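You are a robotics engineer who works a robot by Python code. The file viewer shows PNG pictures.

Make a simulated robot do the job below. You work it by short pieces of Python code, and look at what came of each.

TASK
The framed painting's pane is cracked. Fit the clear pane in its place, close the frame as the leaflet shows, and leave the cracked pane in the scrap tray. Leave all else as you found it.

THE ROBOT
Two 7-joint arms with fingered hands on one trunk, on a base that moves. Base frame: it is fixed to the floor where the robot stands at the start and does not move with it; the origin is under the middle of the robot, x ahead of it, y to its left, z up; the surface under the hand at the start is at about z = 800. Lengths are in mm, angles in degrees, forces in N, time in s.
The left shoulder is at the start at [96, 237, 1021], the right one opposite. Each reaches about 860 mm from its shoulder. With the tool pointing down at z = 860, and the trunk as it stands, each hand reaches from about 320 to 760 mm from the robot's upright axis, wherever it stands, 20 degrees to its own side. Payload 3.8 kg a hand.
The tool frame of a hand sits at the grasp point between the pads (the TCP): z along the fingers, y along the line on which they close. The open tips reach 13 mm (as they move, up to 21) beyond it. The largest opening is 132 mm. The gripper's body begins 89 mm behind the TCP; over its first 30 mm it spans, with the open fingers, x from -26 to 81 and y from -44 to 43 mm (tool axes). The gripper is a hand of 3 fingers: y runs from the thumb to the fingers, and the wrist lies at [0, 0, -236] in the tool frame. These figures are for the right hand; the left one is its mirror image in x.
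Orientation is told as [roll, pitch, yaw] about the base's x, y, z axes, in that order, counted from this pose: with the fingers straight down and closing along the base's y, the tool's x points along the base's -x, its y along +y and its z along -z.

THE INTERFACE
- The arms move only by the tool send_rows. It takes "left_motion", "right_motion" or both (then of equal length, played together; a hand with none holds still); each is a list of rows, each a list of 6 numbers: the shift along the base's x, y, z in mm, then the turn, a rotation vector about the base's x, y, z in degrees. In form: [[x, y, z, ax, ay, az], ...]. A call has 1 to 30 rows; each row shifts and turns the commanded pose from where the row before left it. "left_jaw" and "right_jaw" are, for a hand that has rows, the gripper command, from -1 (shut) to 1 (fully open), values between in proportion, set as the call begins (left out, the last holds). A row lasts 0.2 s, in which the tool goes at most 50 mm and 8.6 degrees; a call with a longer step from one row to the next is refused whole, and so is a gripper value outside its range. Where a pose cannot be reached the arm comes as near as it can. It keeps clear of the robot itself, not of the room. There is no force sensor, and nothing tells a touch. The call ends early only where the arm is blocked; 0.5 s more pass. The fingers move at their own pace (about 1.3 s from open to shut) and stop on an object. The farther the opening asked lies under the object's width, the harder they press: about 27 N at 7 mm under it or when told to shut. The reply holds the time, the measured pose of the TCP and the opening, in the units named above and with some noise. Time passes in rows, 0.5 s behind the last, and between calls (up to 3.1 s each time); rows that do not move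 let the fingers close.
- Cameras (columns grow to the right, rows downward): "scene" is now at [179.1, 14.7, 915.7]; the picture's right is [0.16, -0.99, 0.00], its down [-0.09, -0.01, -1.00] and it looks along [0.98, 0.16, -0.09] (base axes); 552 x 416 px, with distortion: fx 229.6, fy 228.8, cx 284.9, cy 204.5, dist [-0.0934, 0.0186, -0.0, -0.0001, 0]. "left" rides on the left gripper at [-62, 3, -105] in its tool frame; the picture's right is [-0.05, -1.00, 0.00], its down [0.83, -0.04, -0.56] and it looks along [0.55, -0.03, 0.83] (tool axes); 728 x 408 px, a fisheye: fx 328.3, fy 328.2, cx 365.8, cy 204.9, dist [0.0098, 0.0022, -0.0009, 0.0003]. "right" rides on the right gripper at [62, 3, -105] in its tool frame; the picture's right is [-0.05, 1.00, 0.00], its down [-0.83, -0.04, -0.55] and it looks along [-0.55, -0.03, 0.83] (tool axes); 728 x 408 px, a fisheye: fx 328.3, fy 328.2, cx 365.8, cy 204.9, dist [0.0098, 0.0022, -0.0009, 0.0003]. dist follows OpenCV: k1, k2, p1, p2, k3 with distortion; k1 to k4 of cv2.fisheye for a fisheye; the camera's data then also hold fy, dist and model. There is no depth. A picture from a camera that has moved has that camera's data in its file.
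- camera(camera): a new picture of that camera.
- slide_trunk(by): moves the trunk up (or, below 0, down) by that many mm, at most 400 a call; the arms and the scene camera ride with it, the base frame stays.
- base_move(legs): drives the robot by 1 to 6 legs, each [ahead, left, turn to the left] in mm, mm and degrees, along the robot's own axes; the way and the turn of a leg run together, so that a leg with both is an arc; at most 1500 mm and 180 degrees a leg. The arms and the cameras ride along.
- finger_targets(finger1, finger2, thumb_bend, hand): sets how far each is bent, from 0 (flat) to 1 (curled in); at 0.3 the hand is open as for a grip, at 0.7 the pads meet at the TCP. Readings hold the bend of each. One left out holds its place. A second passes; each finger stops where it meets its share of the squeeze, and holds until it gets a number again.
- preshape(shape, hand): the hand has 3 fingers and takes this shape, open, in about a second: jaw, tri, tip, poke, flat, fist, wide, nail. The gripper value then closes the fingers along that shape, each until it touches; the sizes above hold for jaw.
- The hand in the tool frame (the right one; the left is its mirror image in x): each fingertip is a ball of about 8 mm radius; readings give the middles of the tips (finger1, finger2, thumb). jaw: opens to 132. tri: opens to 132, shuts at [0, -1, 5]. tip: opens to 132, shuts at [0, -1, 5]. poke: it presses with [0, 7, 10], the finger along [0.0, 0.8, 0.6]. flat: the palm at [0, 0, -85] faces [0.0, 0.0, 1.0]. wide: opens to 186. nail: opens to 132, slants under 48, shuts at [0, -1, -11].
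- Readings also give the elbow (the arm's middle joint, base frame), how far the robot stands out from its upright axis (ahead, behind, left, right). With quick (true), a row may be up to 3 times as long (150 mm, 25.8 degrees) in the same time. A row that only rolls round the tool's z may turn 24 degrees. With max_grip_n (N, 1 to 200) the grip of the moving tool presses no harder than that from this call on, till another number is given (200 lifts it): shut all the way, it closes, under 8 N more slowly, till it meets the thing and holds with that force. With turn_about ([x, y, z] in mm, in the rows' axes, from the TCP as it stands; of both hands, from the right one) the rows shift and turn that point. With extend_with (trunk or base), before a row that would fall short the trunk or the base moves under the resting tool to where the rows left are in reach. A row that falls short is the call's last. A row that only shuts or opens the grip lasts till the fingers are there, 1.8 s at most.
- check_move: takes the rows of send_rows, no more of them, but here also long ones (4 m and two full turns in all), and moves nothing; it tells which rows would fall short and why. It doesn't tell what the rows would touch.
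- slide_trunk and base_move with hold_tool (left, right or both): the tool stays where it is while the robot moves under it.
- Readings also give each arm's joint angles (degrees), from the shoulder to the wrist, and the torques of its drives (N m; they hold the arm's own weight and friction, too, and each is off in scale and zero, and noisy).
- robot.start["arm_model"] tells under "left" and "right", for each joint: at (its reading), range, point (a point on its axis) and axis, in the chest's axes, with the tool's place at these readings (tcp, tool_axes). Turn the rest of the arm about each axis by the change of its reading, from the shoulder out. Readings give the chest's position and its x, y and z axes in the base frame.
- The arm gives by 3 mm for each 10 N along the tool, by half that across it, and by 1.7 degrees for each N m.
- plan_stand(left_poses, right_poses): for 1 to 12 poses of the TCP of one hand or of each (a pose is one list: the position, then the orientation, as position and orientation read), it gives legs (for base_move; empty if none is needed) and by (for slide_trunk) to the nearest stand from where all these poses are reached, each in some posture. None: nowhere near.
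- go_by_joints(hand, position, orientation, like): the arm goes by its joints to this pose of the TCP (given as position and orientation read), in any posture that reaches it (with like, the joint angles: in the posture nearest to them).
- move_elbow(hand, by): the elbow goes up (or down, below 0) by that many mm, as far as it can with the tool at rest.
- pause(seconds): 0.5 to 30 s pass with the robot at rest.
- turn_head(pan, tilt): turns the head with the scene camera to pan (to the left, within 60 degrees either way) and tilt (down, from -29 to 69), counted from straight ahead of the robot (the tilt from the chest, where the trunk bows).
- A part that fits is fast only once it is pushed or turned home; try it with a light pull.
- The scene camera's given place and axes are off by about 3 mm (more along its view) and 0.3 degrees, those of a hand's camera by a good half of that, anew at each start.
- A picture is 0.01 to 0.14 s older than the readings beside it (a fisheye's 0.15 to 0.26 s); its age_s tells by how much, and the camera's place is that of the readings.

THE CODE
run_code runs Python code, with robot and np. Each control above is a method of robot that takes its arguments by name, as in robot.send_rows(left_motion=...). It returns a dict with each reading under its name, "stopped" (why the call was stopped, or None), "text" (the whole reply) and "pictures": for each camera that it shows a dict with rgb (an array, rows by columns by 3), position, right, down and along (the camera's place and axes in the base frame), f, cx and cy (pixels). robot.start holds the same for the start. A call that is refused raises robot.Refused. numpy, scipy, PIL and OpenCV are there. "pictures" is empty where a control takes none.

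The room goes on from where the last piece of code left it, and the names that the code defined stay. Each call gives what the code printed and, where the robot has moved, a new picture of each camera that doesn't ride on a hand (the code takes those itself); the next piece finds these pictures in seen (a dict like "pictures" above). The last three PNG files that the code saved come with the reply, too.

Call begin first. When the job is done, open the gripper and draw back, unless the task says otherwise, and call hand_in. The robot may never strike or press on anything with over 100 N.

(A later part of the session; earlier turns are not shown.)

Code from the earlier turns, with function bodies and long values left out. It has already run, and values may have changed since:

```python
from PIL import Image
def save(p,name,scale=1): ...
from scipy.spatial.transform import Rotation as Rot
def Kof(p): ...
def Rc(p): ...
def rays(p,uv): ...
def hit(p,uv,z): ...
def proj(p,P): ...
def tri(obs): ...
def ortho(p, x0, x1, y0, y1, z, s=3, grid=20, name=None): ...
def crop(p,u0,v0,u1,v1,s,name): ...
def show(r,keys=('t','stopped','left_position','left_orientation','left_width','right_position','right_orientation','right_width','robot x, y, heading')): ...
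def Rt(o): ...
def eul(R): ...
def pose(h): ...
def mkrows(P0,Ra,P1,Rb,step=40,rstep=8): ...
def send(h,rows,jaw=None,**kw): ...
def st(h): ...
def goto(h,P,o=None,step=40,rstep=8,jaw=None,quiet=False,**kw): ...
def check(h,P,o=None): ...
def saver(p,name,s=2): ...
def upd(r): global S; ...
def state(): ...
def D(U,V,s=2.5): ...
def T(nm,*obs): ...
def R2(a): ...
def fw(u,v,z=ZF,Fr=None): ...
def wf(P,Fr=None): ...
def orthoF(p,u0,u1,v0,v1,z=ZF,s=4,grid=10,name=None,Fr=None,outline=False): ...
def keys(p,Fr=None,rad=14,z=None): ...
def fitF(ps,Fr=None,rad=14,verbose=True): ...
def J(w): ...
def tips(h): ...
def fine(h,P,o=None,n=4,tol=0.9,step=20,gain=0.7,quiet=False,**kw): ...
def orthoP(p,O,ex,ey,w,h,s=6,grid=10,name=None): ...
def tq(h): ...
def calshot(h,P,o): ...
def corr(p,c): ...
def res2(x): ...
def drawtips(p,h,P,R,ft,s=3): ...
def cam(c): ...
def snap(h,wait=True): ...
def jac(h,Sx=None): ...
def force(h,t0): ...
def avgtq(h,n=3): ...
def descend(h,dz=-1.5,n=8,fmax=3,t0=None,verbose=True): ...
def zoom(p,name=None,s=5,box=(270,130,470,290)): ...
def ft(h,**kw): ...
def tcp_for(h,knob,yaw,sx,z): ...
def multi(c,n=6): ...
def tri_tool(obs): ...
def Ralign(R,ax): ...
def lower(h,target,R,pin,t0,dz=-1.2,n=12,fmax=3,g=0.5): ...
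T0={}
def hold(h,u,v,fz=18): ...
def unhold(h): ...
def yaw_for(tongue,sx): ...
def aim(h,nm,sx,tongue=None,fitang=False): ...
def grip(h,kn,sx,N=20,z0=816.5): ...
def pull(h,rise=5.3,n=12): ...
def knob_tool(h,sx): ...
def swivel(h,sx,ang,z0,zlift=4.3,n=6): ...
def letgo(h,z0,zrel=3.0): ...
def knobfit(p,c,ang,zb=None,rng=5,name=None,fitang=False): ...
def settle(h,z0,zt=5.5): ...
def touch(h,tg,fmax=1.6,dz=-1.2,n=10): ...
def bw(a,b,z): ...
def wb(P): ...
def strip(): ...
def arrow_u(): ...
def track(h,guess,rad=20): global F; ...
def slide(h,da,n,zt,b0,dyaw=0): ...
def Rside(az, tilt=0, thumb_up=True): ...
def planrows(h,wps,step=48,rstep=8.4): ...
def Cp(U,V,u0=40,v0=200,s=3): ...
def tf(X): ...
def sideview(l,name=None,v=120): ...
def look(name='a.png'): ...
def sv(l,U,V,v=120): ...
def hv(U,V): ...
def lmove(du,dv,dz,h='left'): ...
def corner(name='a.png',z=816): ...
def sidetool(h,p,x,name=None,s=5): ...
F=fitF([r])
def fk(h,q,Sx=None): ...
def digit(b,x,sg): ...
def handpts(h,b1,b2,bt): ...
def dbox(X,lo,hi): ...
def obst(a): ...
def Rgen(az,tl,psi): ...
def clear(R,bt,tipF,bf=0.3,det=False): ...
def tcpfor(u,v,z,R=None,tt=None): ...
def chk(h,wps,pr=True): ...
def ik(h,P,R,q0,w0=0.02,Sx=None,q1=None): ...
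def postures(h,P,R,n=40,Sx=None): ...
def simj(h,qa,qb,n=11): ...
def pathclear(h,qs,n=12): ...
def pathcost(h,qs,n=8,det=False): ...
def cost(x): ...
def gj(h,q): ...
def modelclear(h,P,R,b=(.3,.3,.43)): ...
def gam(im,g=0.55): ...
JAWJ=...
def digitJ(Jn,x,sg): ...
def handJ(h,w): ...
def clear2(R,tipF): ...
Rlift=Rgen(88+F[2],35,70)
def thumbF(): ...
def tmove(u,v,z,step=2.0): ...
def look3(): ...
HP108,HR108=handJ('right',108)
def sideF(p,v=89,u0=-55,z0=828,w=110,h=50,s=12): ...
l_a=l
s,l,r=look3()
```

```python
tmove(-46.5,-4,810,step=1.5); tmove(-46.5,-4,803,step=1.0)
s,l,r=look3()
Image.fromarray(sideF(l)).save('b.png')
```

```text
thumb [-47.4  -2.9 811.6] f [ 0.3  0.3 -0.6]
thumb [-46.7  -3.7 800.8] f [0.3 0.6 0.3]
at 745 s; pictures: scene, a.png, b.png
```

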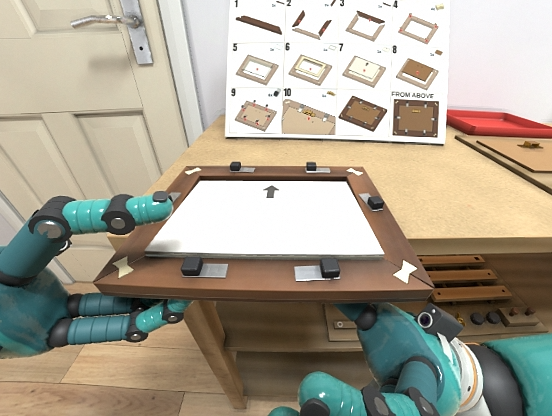

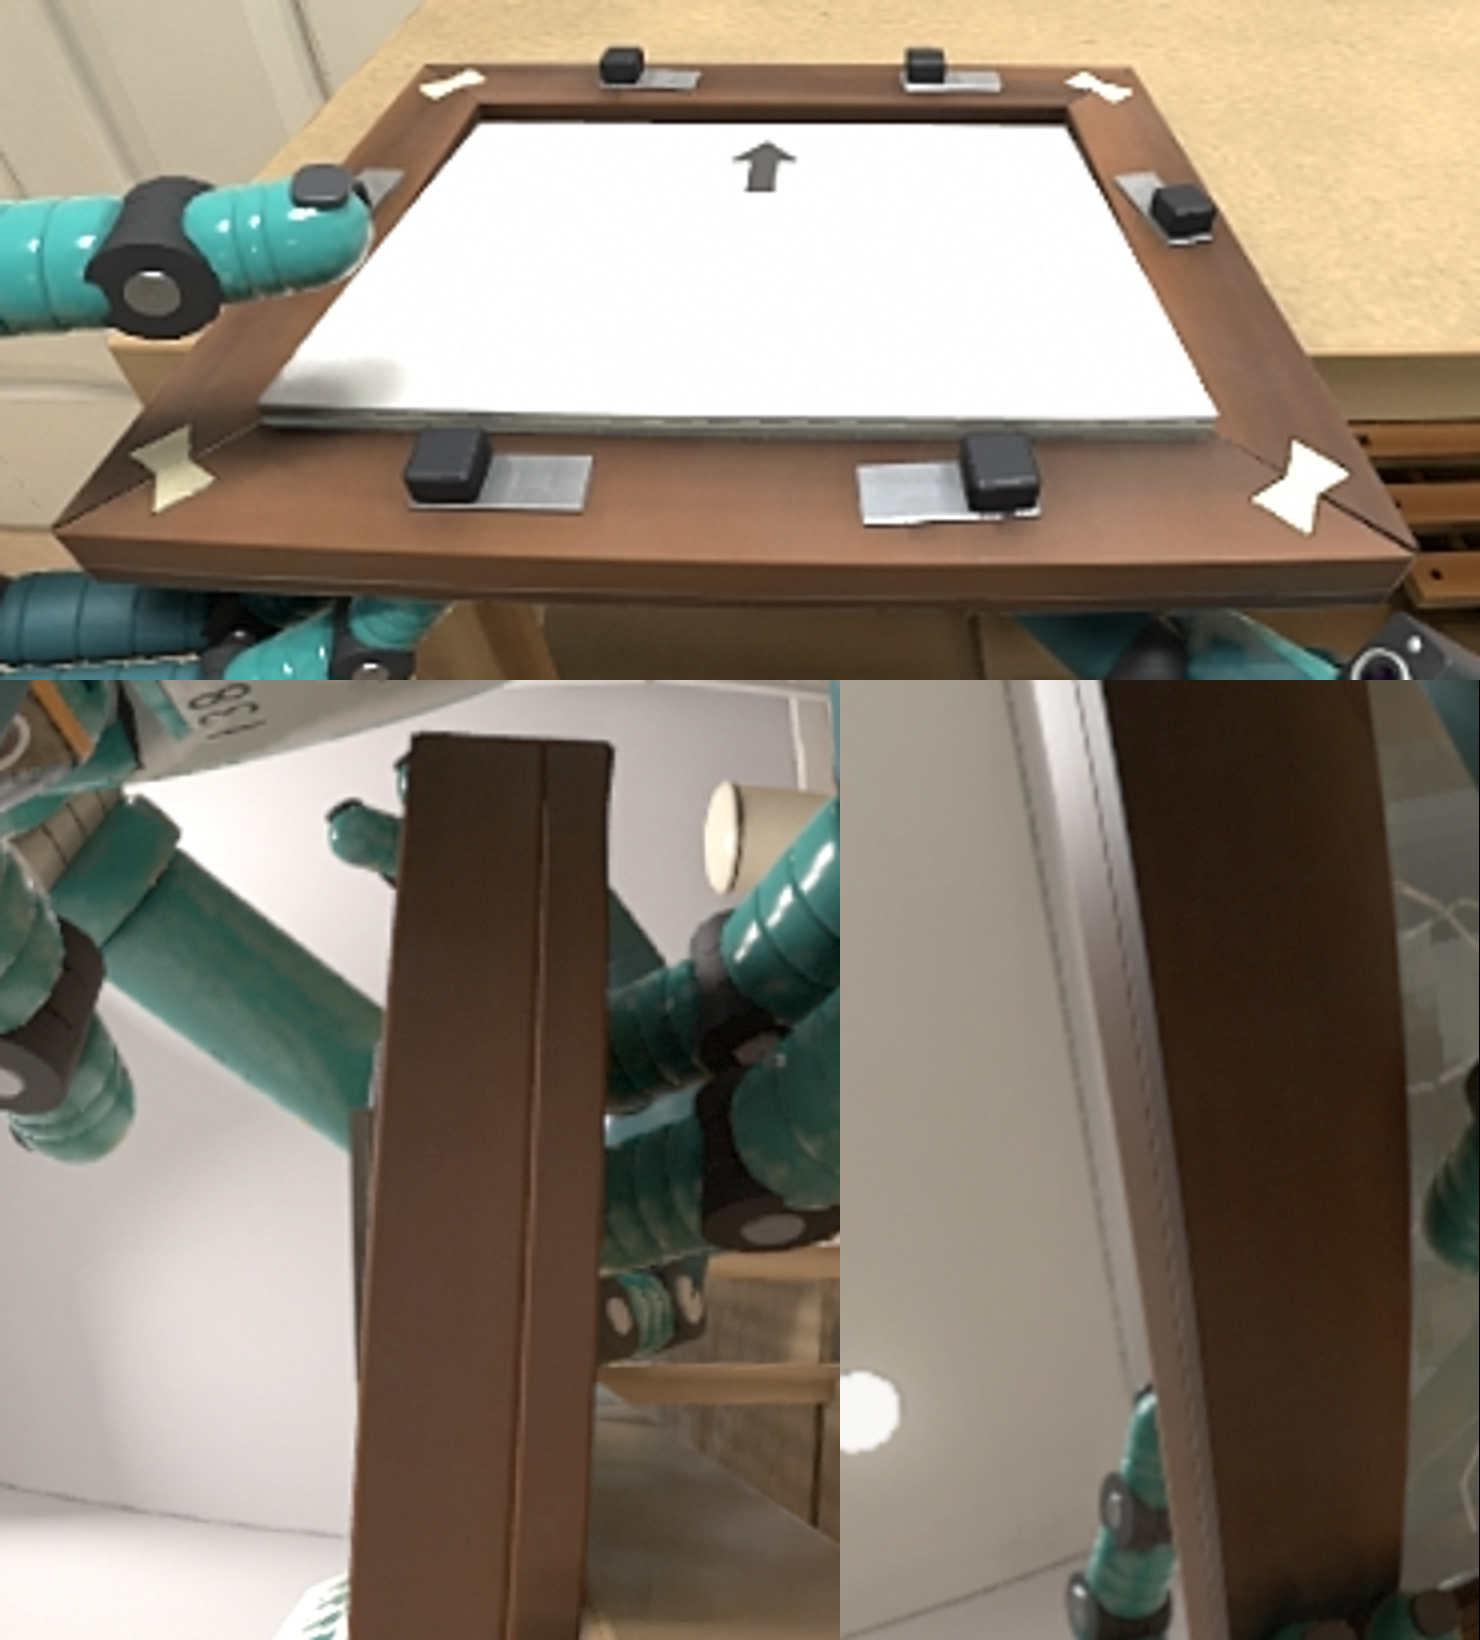

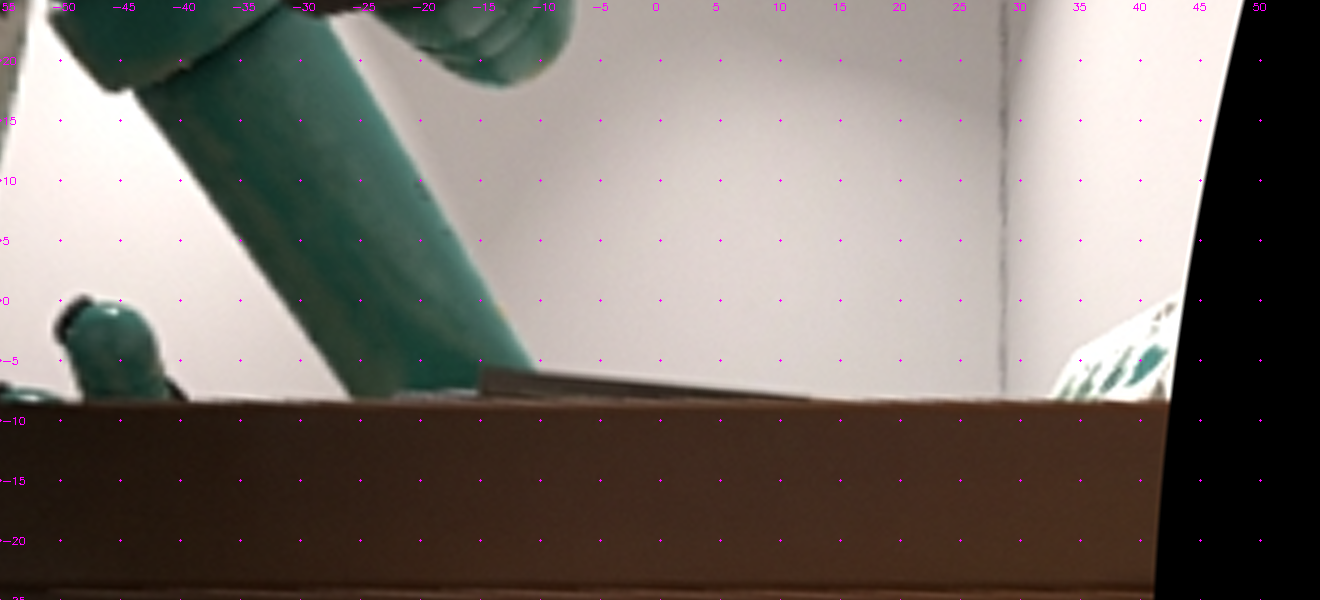

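```python
tmove(-37.5,2,800,step=2); tmove(-37,2,808,step=2); tmove(-37,2,815,step=1.5)
l_a=snap('left')
tmove(-43,2,816,step=1); tmove(-48,2,816.5,step=1)
s,l,r=look3()
Image.fromarray(np.vstack([sideF(l_a),sideF(l)])).save('b.png')
```

```text
thumb [-37.9   0.7 800.5] f [-2.4 -0.6 -0.3]
thumb [-38.7   2.3 805.7] f [-3.9  0.9 -1.9]
thumb [-37.    2.3 816.3] f [-6.3  0.9 -2.1]
thumb [-38.5   0.6 816.2] f [ 0.2  0.9 -0.7]
thumb [-49.9   2.4 817. ] f [ 0.2 -0.6 -1.4]
at 755 s; pictures: scene, a.png, b.png
```

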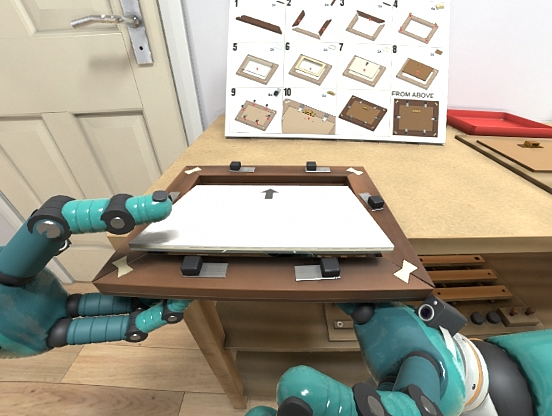

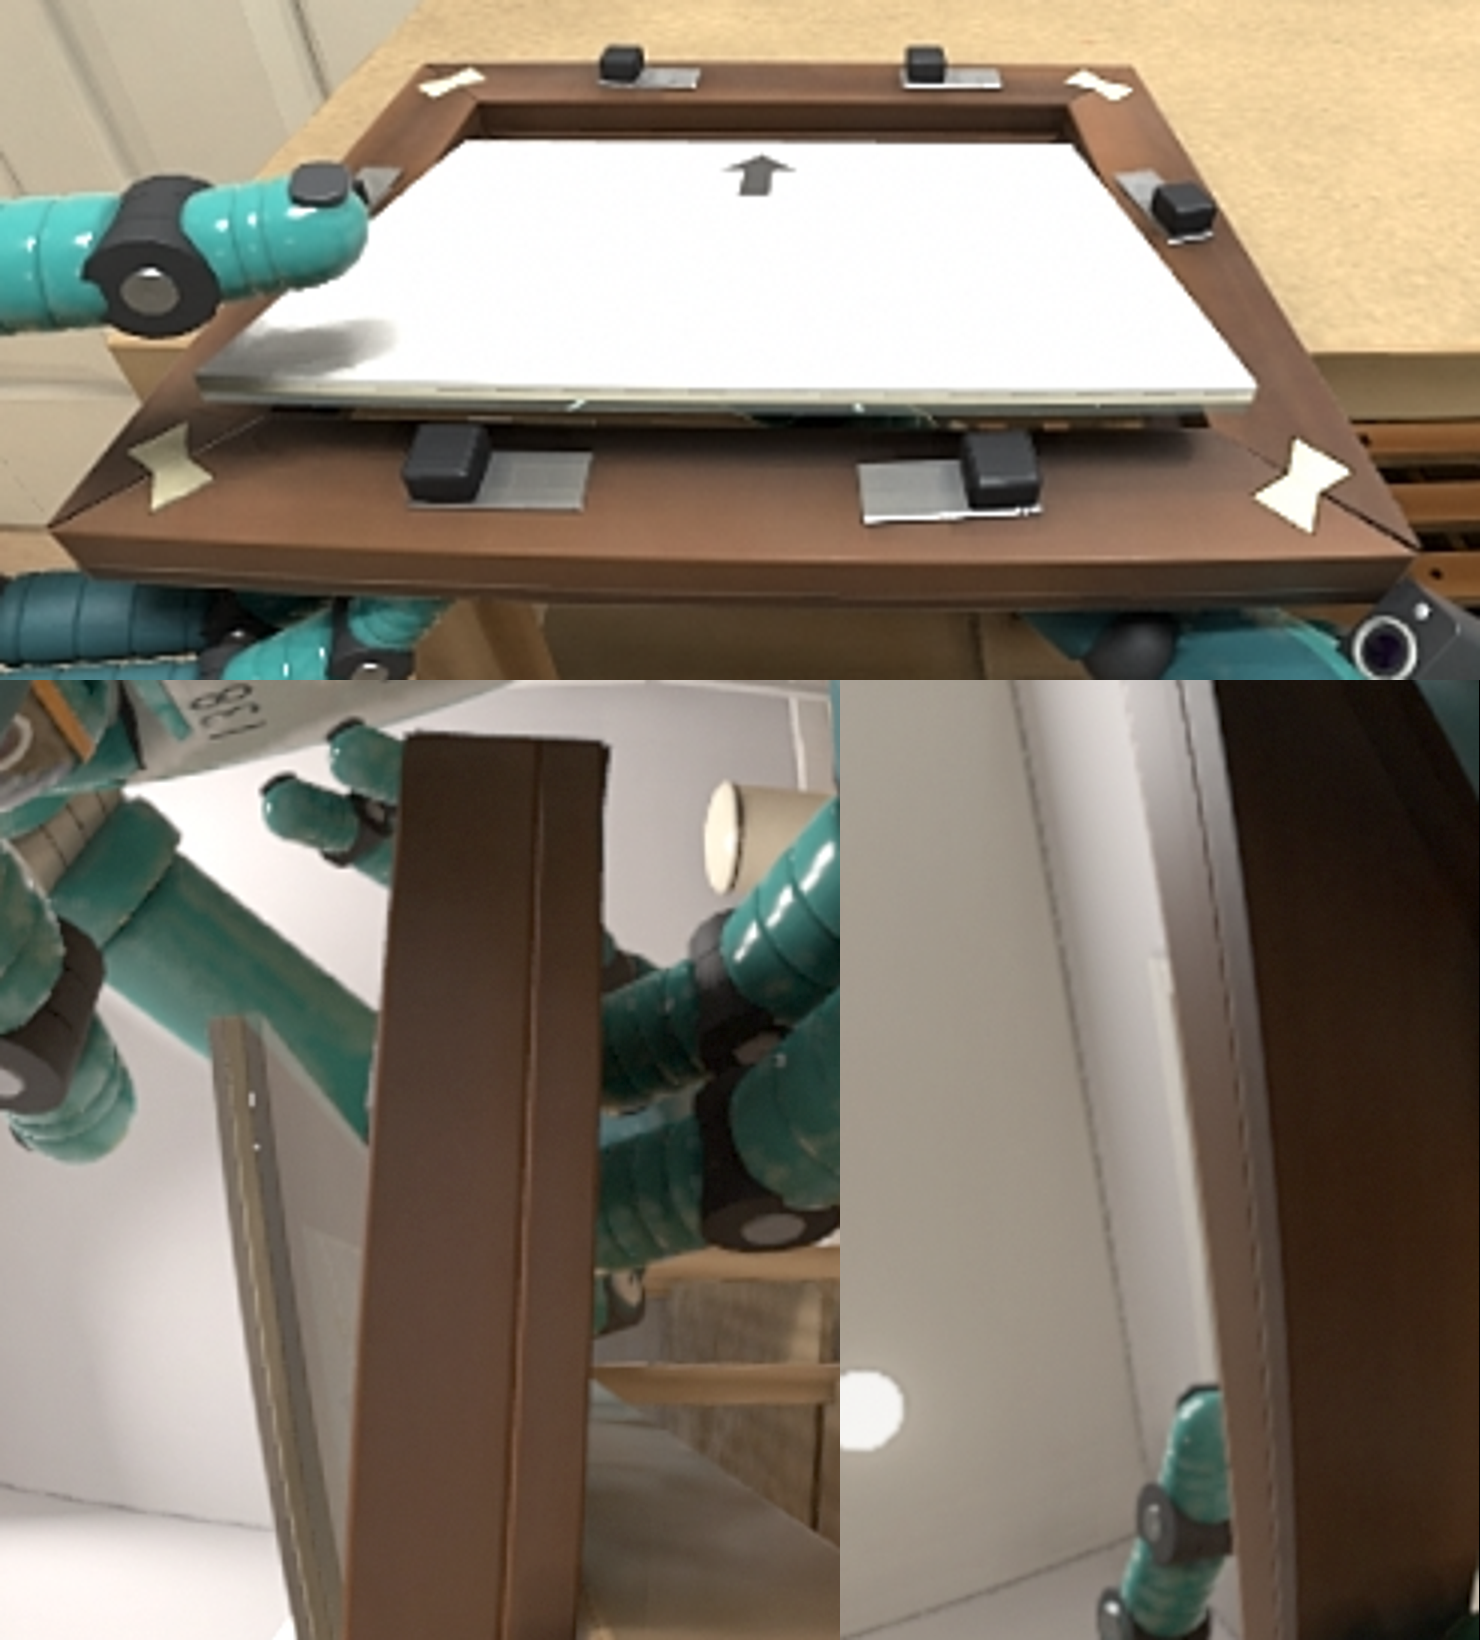

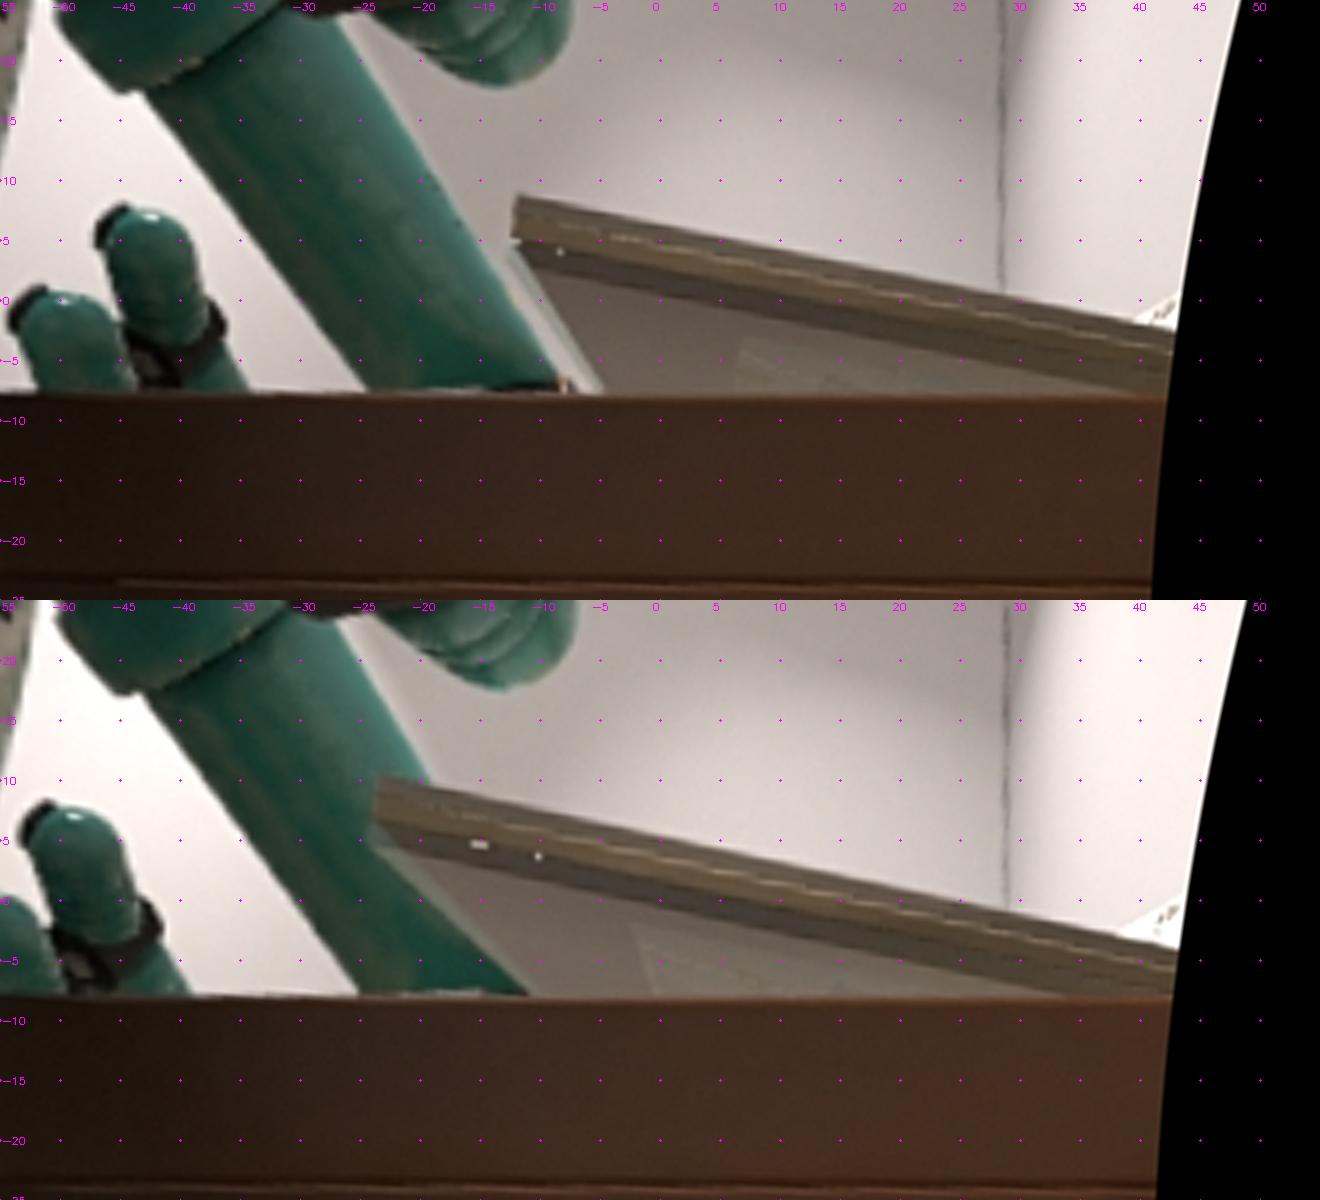

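```python
tmove(-48,2,812,step=1); tmove(-46,2,806,step=1.0)
s,l,r=look3()
Image.fromarray(sideF(l)).save('b.png')
```

```text
thumb [-48.7   2.3 812.6] f [ 0.5  0.2 -0.1]
thumb [-43.6   1.1 806.3] f [ 0.  -0.2 -0.3]
at 759 s; pictures: scene, a.png, b.png
```

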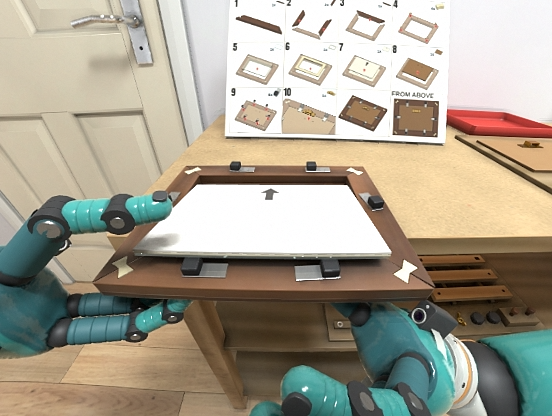

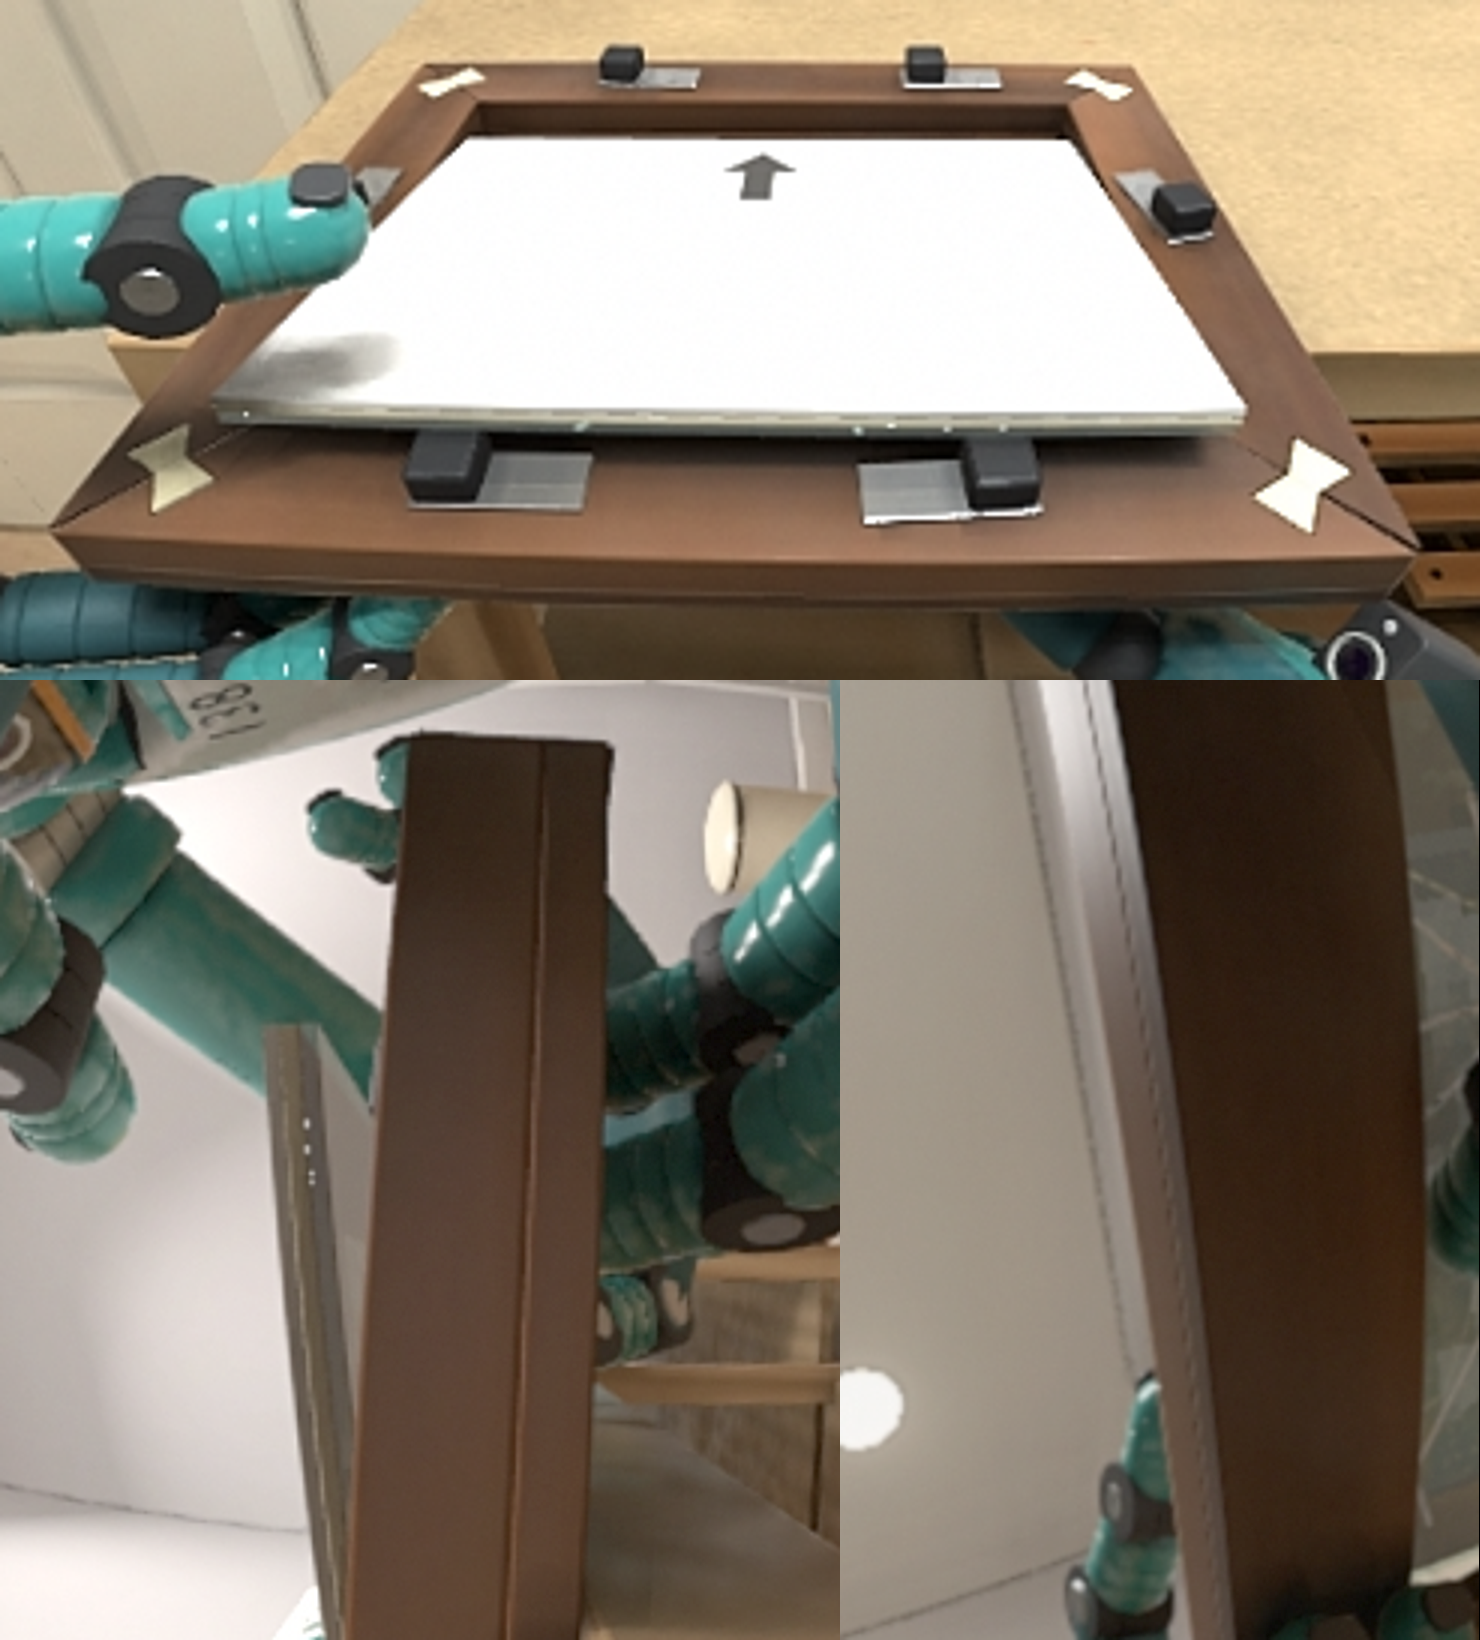

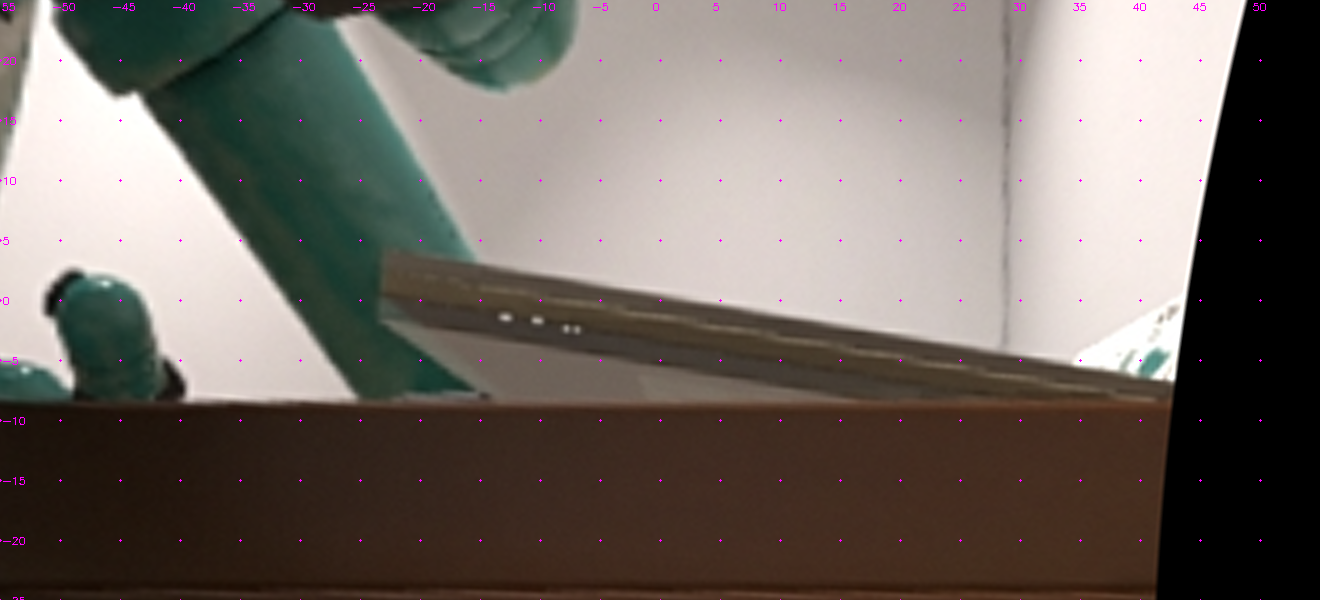

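```python
tmove(-40.5,0,807,step=1.5); tmove(-40,0,814,step=1.5)
tmove(-48,0,814,step=1); 
tmove(-47,0,806,step=1.0)
s,l,r=look3()
Image.fromarray(sideF(l)).save('b.png')
```

```text
thumb [-41.1  -1.  805.6] f [-0.4  0.5 -0.5]
thumb [-39.9   0.9 813.7] f [ 0.1  1.  -0.7]
thumb [-48.1   0.1 813.6] f [ 0.6  0.7 -0.6]
thumb [-48.   -0.6 807.3] f [ 0.4  0.2 -0.2]
at 766 s; pictures: scene, a.png, b.png
```

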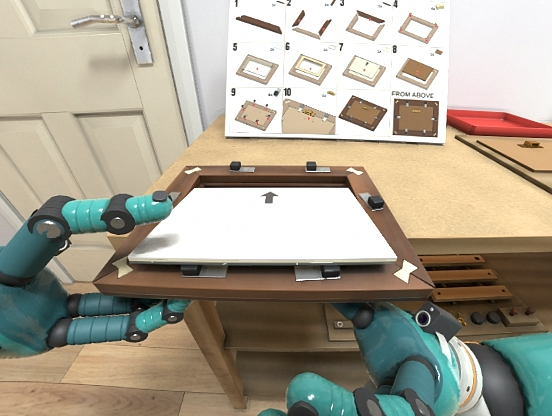

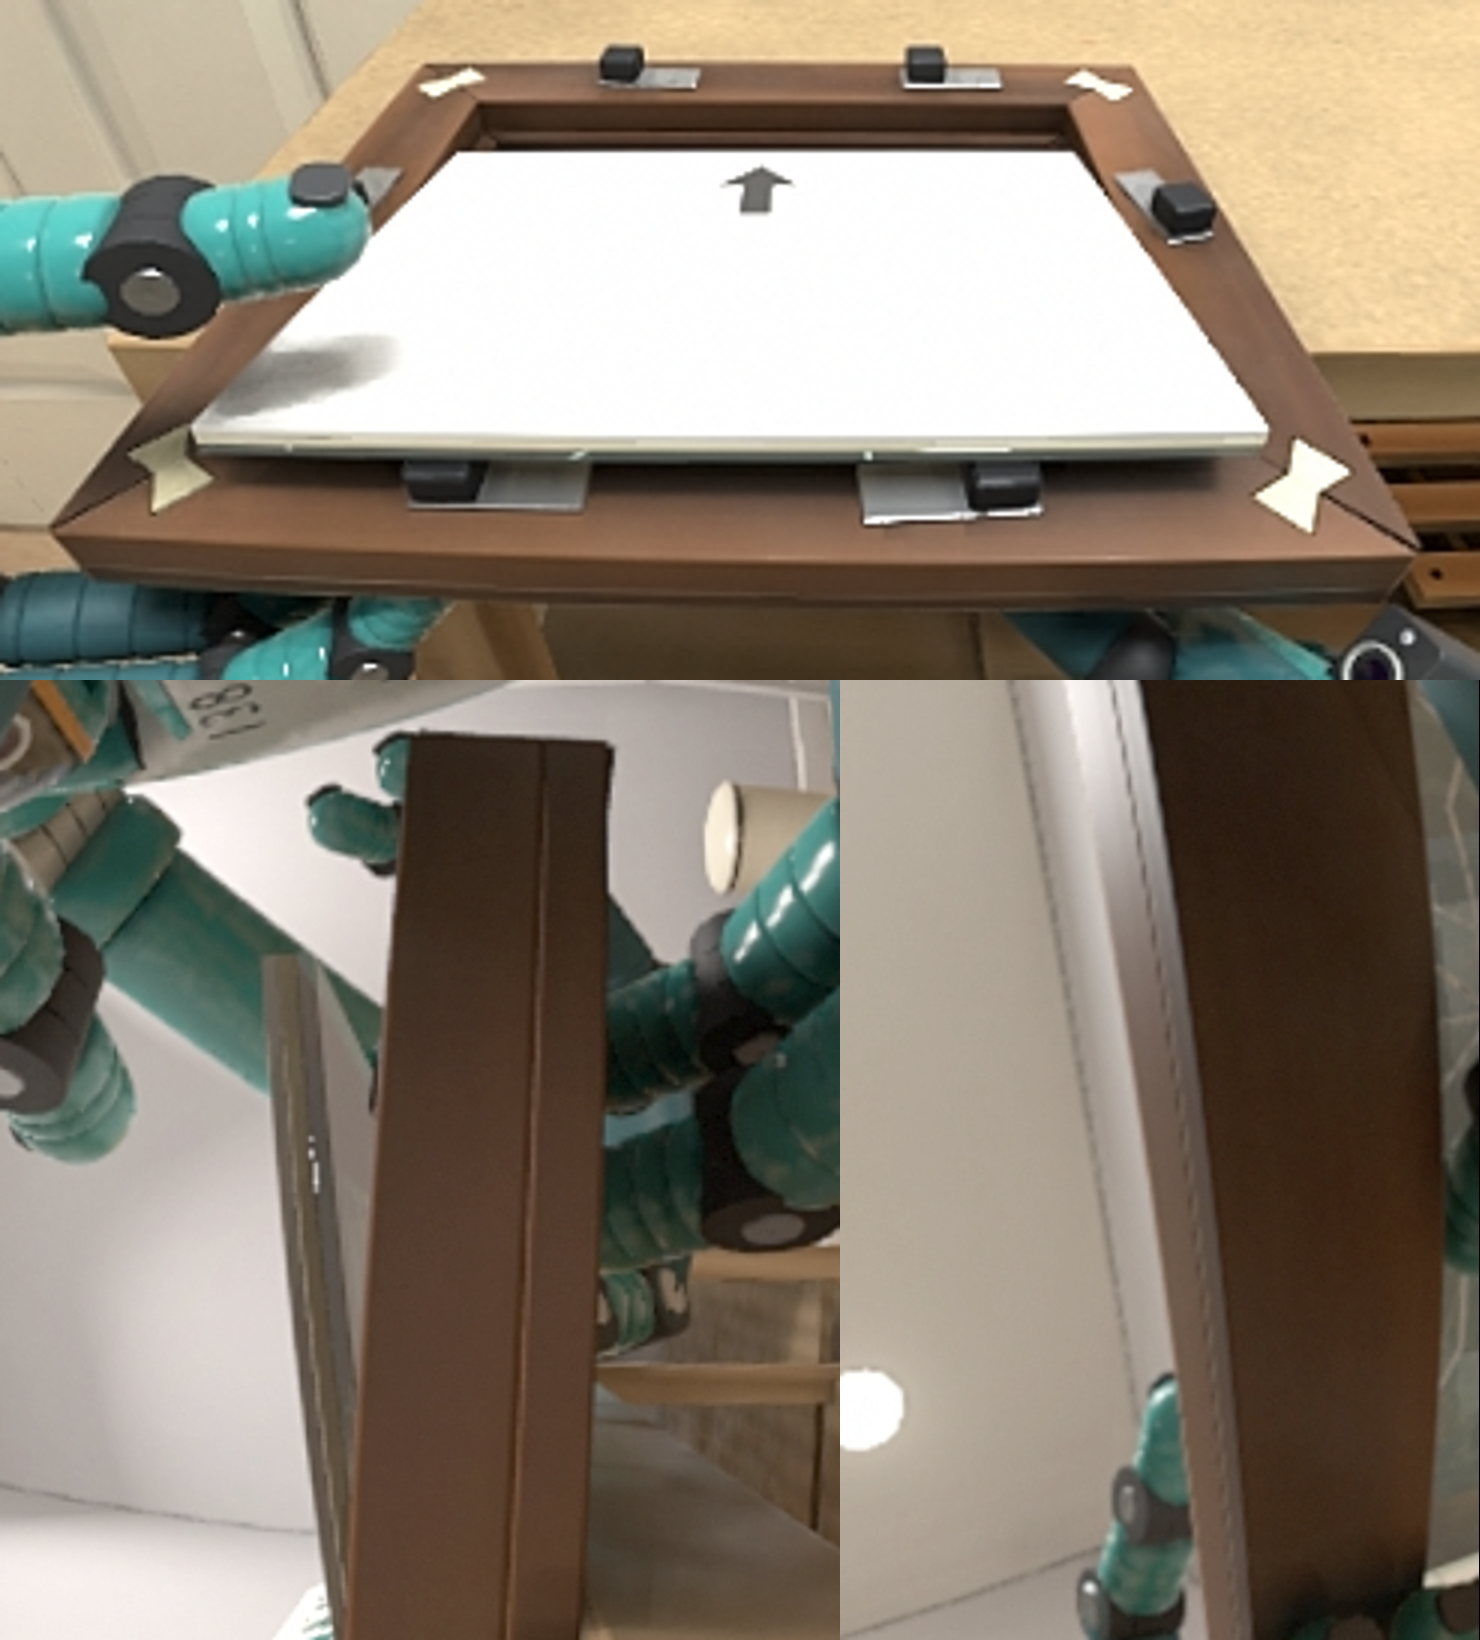

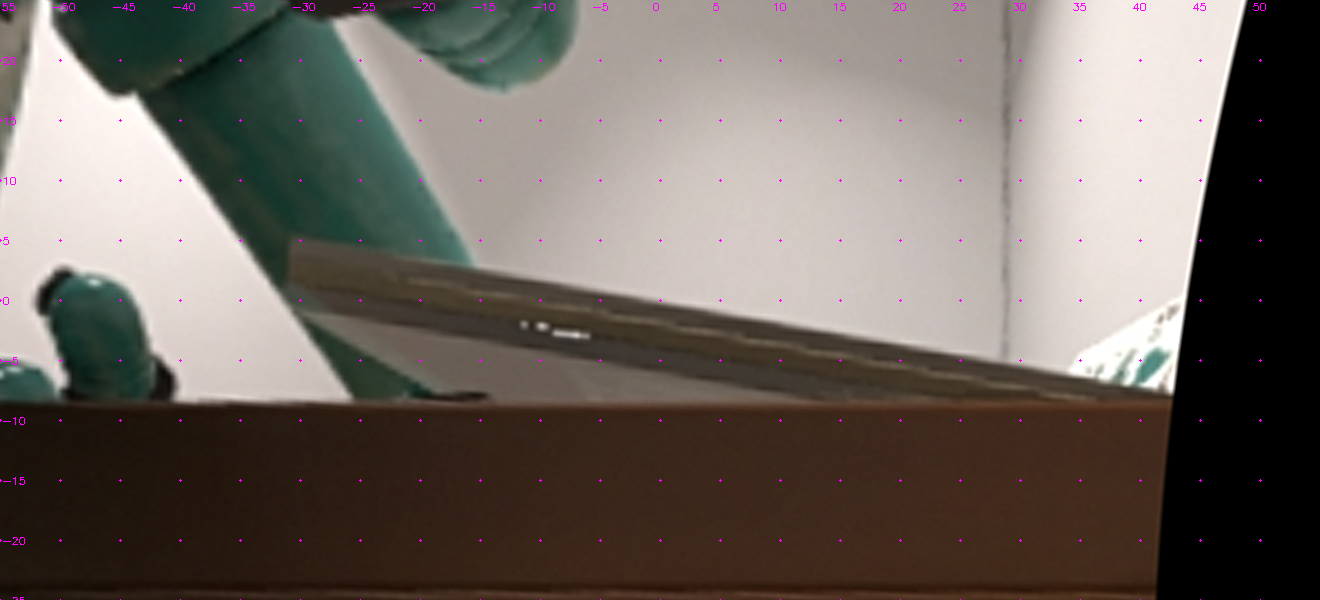

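```python
tmove(-45,0,790,step=4); tmove(-48,-5,760,step=8)
Rp=Rside(40+F[2],0)
wps=[(tcpfor(-70,-60,745),Rlift),([245,400,770],Rgen(60,15,100)),([245,420,800],Rgen(45,5,140)),([255,450,830],Rp),(fw(-125,-10,830),Rp),(fw(-110,-8,831),Rp),(fw(-50,-8,831),Rp)]
chk('right',wps)
P_,R_=pose('right')
for P1,R1 in wps[:5]:
    P1=np.array(P1,float)
    for t in (0.5,1):
        Rm=Rot.from_rotvec(Rot.from_matrix(R1@R_.T).as_rotvec()*t).as_matrix()@R_
        print((P_+(P1-P_)*t).round(),modelclear('right',P_+(P1-P_)*t,Rm,(.6,.6,.6)))
    P_,R_=P1,R1
```

```text
thumb [-43.7   0.3 789.1] f [-0.1 -0.5 -0.5]
thumb [-49.7  -4.3 759.3] f [0.7 0.9 0.4]
9 every row is in reach
[285. 497. 768.] {'near': 27.2, 'near2': 27.2}
[272. 470. 761.] {'near': 36.0, 'near2': 36.0}
[259. 435. 765.] {'near': 32.9, 'near2': 32.9, 'right': 32.9}
[245. 400. 770.] {}
[245. 410. 785.] {'near': 37.7, 'near2': 37.7, 'right': 37.7}
[245. 420. 800.] {'near2': 38.6, 'right': 38.6}
[250. 435. 815.] {}
[255. 450. 830.] {'near': 30.9, 'near2': 30.9, 'right': 30.9}
[268. 492. 830.] {'near': 20.7, 'near2': 20.7, 'right': 31.8, 'knobs': 30.1}
[282. 533. 830.] {'near': 10.5, 'near2': 10.5, 'knobs': 20.3}
at 768 s; pictures: scene
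```

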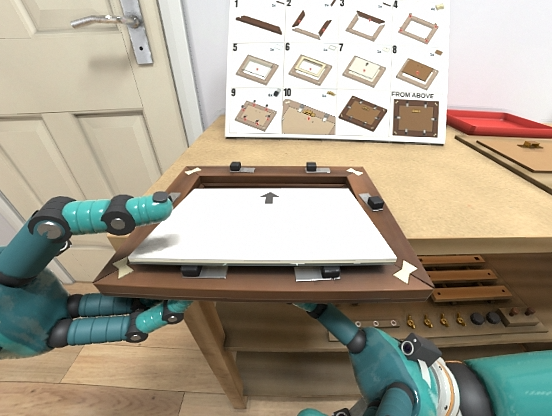

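```python
send('right',planrows('right',wps[:1],step=20)); 
send('right',[[0]*6]*5,jaw=J(28))
send('right',planrows('right',wps[1:4],step=25)); st('right')
goto('right',fw(-125,-8,831),Rp,step=20)
print([tf(t).round(1) for t in tips('right')],[tf(t).round(1) for t in tips('left')])
r=snap('right'); saver(r,'r.png',1.5)
```

```text
right 776.7 [254.3, 449.7, 832.7] [-89.7, 0.0, 125.5] w 27.7 q [-31.8, 33.3, -31.3, 140.5, -10.9, 13.6, -173.6] elb [-170.9, 155.6, 934.4]
right 778.2 [280.7, 535.5, 831.2] [-89.8, 0.0, 125.8] w 27.7 q [-22.2, 20.0, -43.5, 136.3, -31.1, 1.6, -164.4] elb [-144.4, 218.3, 867.0]
[array([-115.3,  -13.7,  809.1]), array([-129.9,    5. ,  808.9]), array([-122.5,   -5.4,  853.9])] [array([-62.1,  67.5, 793.8]), array([-85.6,  59.5, 792.9]), array([-73.4,  63.2, 865.9])]
at 779 s; pictures: scene, r.png
```

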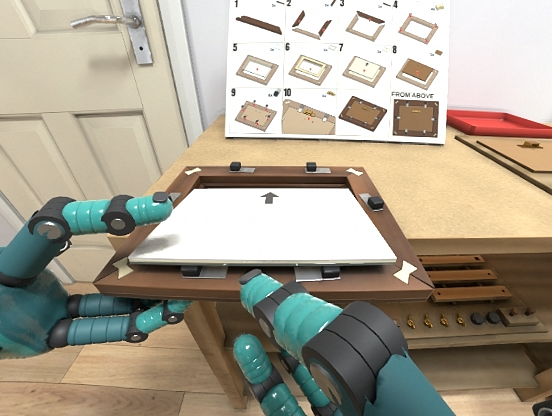

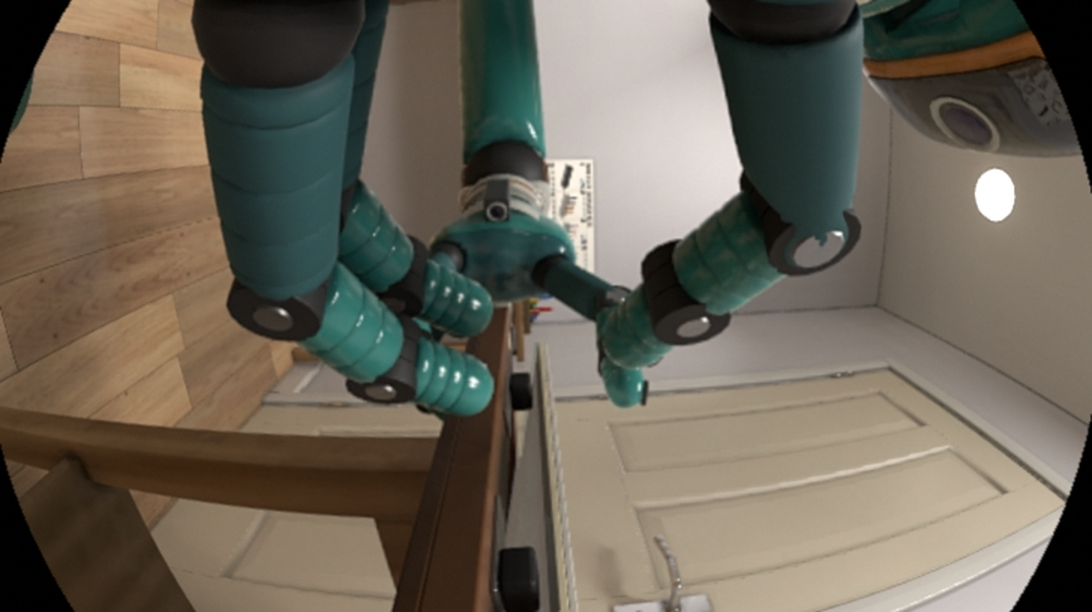

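```python
def both(dl,dr,n,tail=1):
    a=[[float(x)/n for x in dl]+[0,0,0]]*n+[[0]*6]*tail; b=[[float(x)/n for x in dr]+[0,0,0]]*n+[[0]*6]*tail
    r=upd(robot.send_rows(left_motion=a,right_motion=b))
    if r['stopped']: print('STOPPED',r['stopped'])
def dF(du,dv,dz): return np.r_[R2(F[2])@[du,dv],dz]
def trackS(da=0,guess=None):
    global F
    s=multi('scene',2); g=np.r_[F[:2]+R2(F[2])@[da,0],F[2]] if guess is None else guess
    Fs=fitF([s],Fr=g,rad=14,verbose=False); return Fs,s
Fs0,_=trackS(); print('scene F',Fs0,'vs',F); dFs=F-Fs0
T0['right']=avgtq('right',2); T0['left']=avgtq('left',2)
both(dF(0,0,0.8),dF(14,0,-1),5)
print(tf(tips('right')[0]).round(1),force('right',T0['right']).round(1),[tf(t).round(1) for t in tips('left')[:2]])
for i in range(2):
    both(dF(11,0,0),dF(11,0,0),6)
    print(tf(tips('right')[0]).round(1),force('right',T0['right']).round(1),[tf(t).round(1) for t in tips('left')[:2]],force('left',T0['left']).round(1))
s,l,r=look3()
Fs,_=trackS(22); print(Fs+dFs,wb(Fs+dFs))
```

```text
too few keys
scene F [407.16 534.    -4.3 ] vs [407.16 534.    -4.3 ]
[-102.   -14.2  808.6] [-4.6 -0.9  0.5] [array([-60.8,  68.7, 795.5]), array([-84.2,  60.7, 794.6])]
[-89.4 -14.8 808. ] [-5.5 -1.5  0.4] [array([-51.5,  69.5, 794.9]), array([-75. ,  61.6, 794. ])] [-0.1 -0.5 -0.3]
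[-77.6 -15.6 808.7] [-5.5 -1.6 -0.4] [array([-40.1,  71.2, 794.9]), array([-63.6,  63.1, 794. ])] [-0.7  0.6 -0.1]
too few keys
[429.09 532.35  -4.3 ] [49.42 15.48]
at 785 s; pictures: scene, a.png
```

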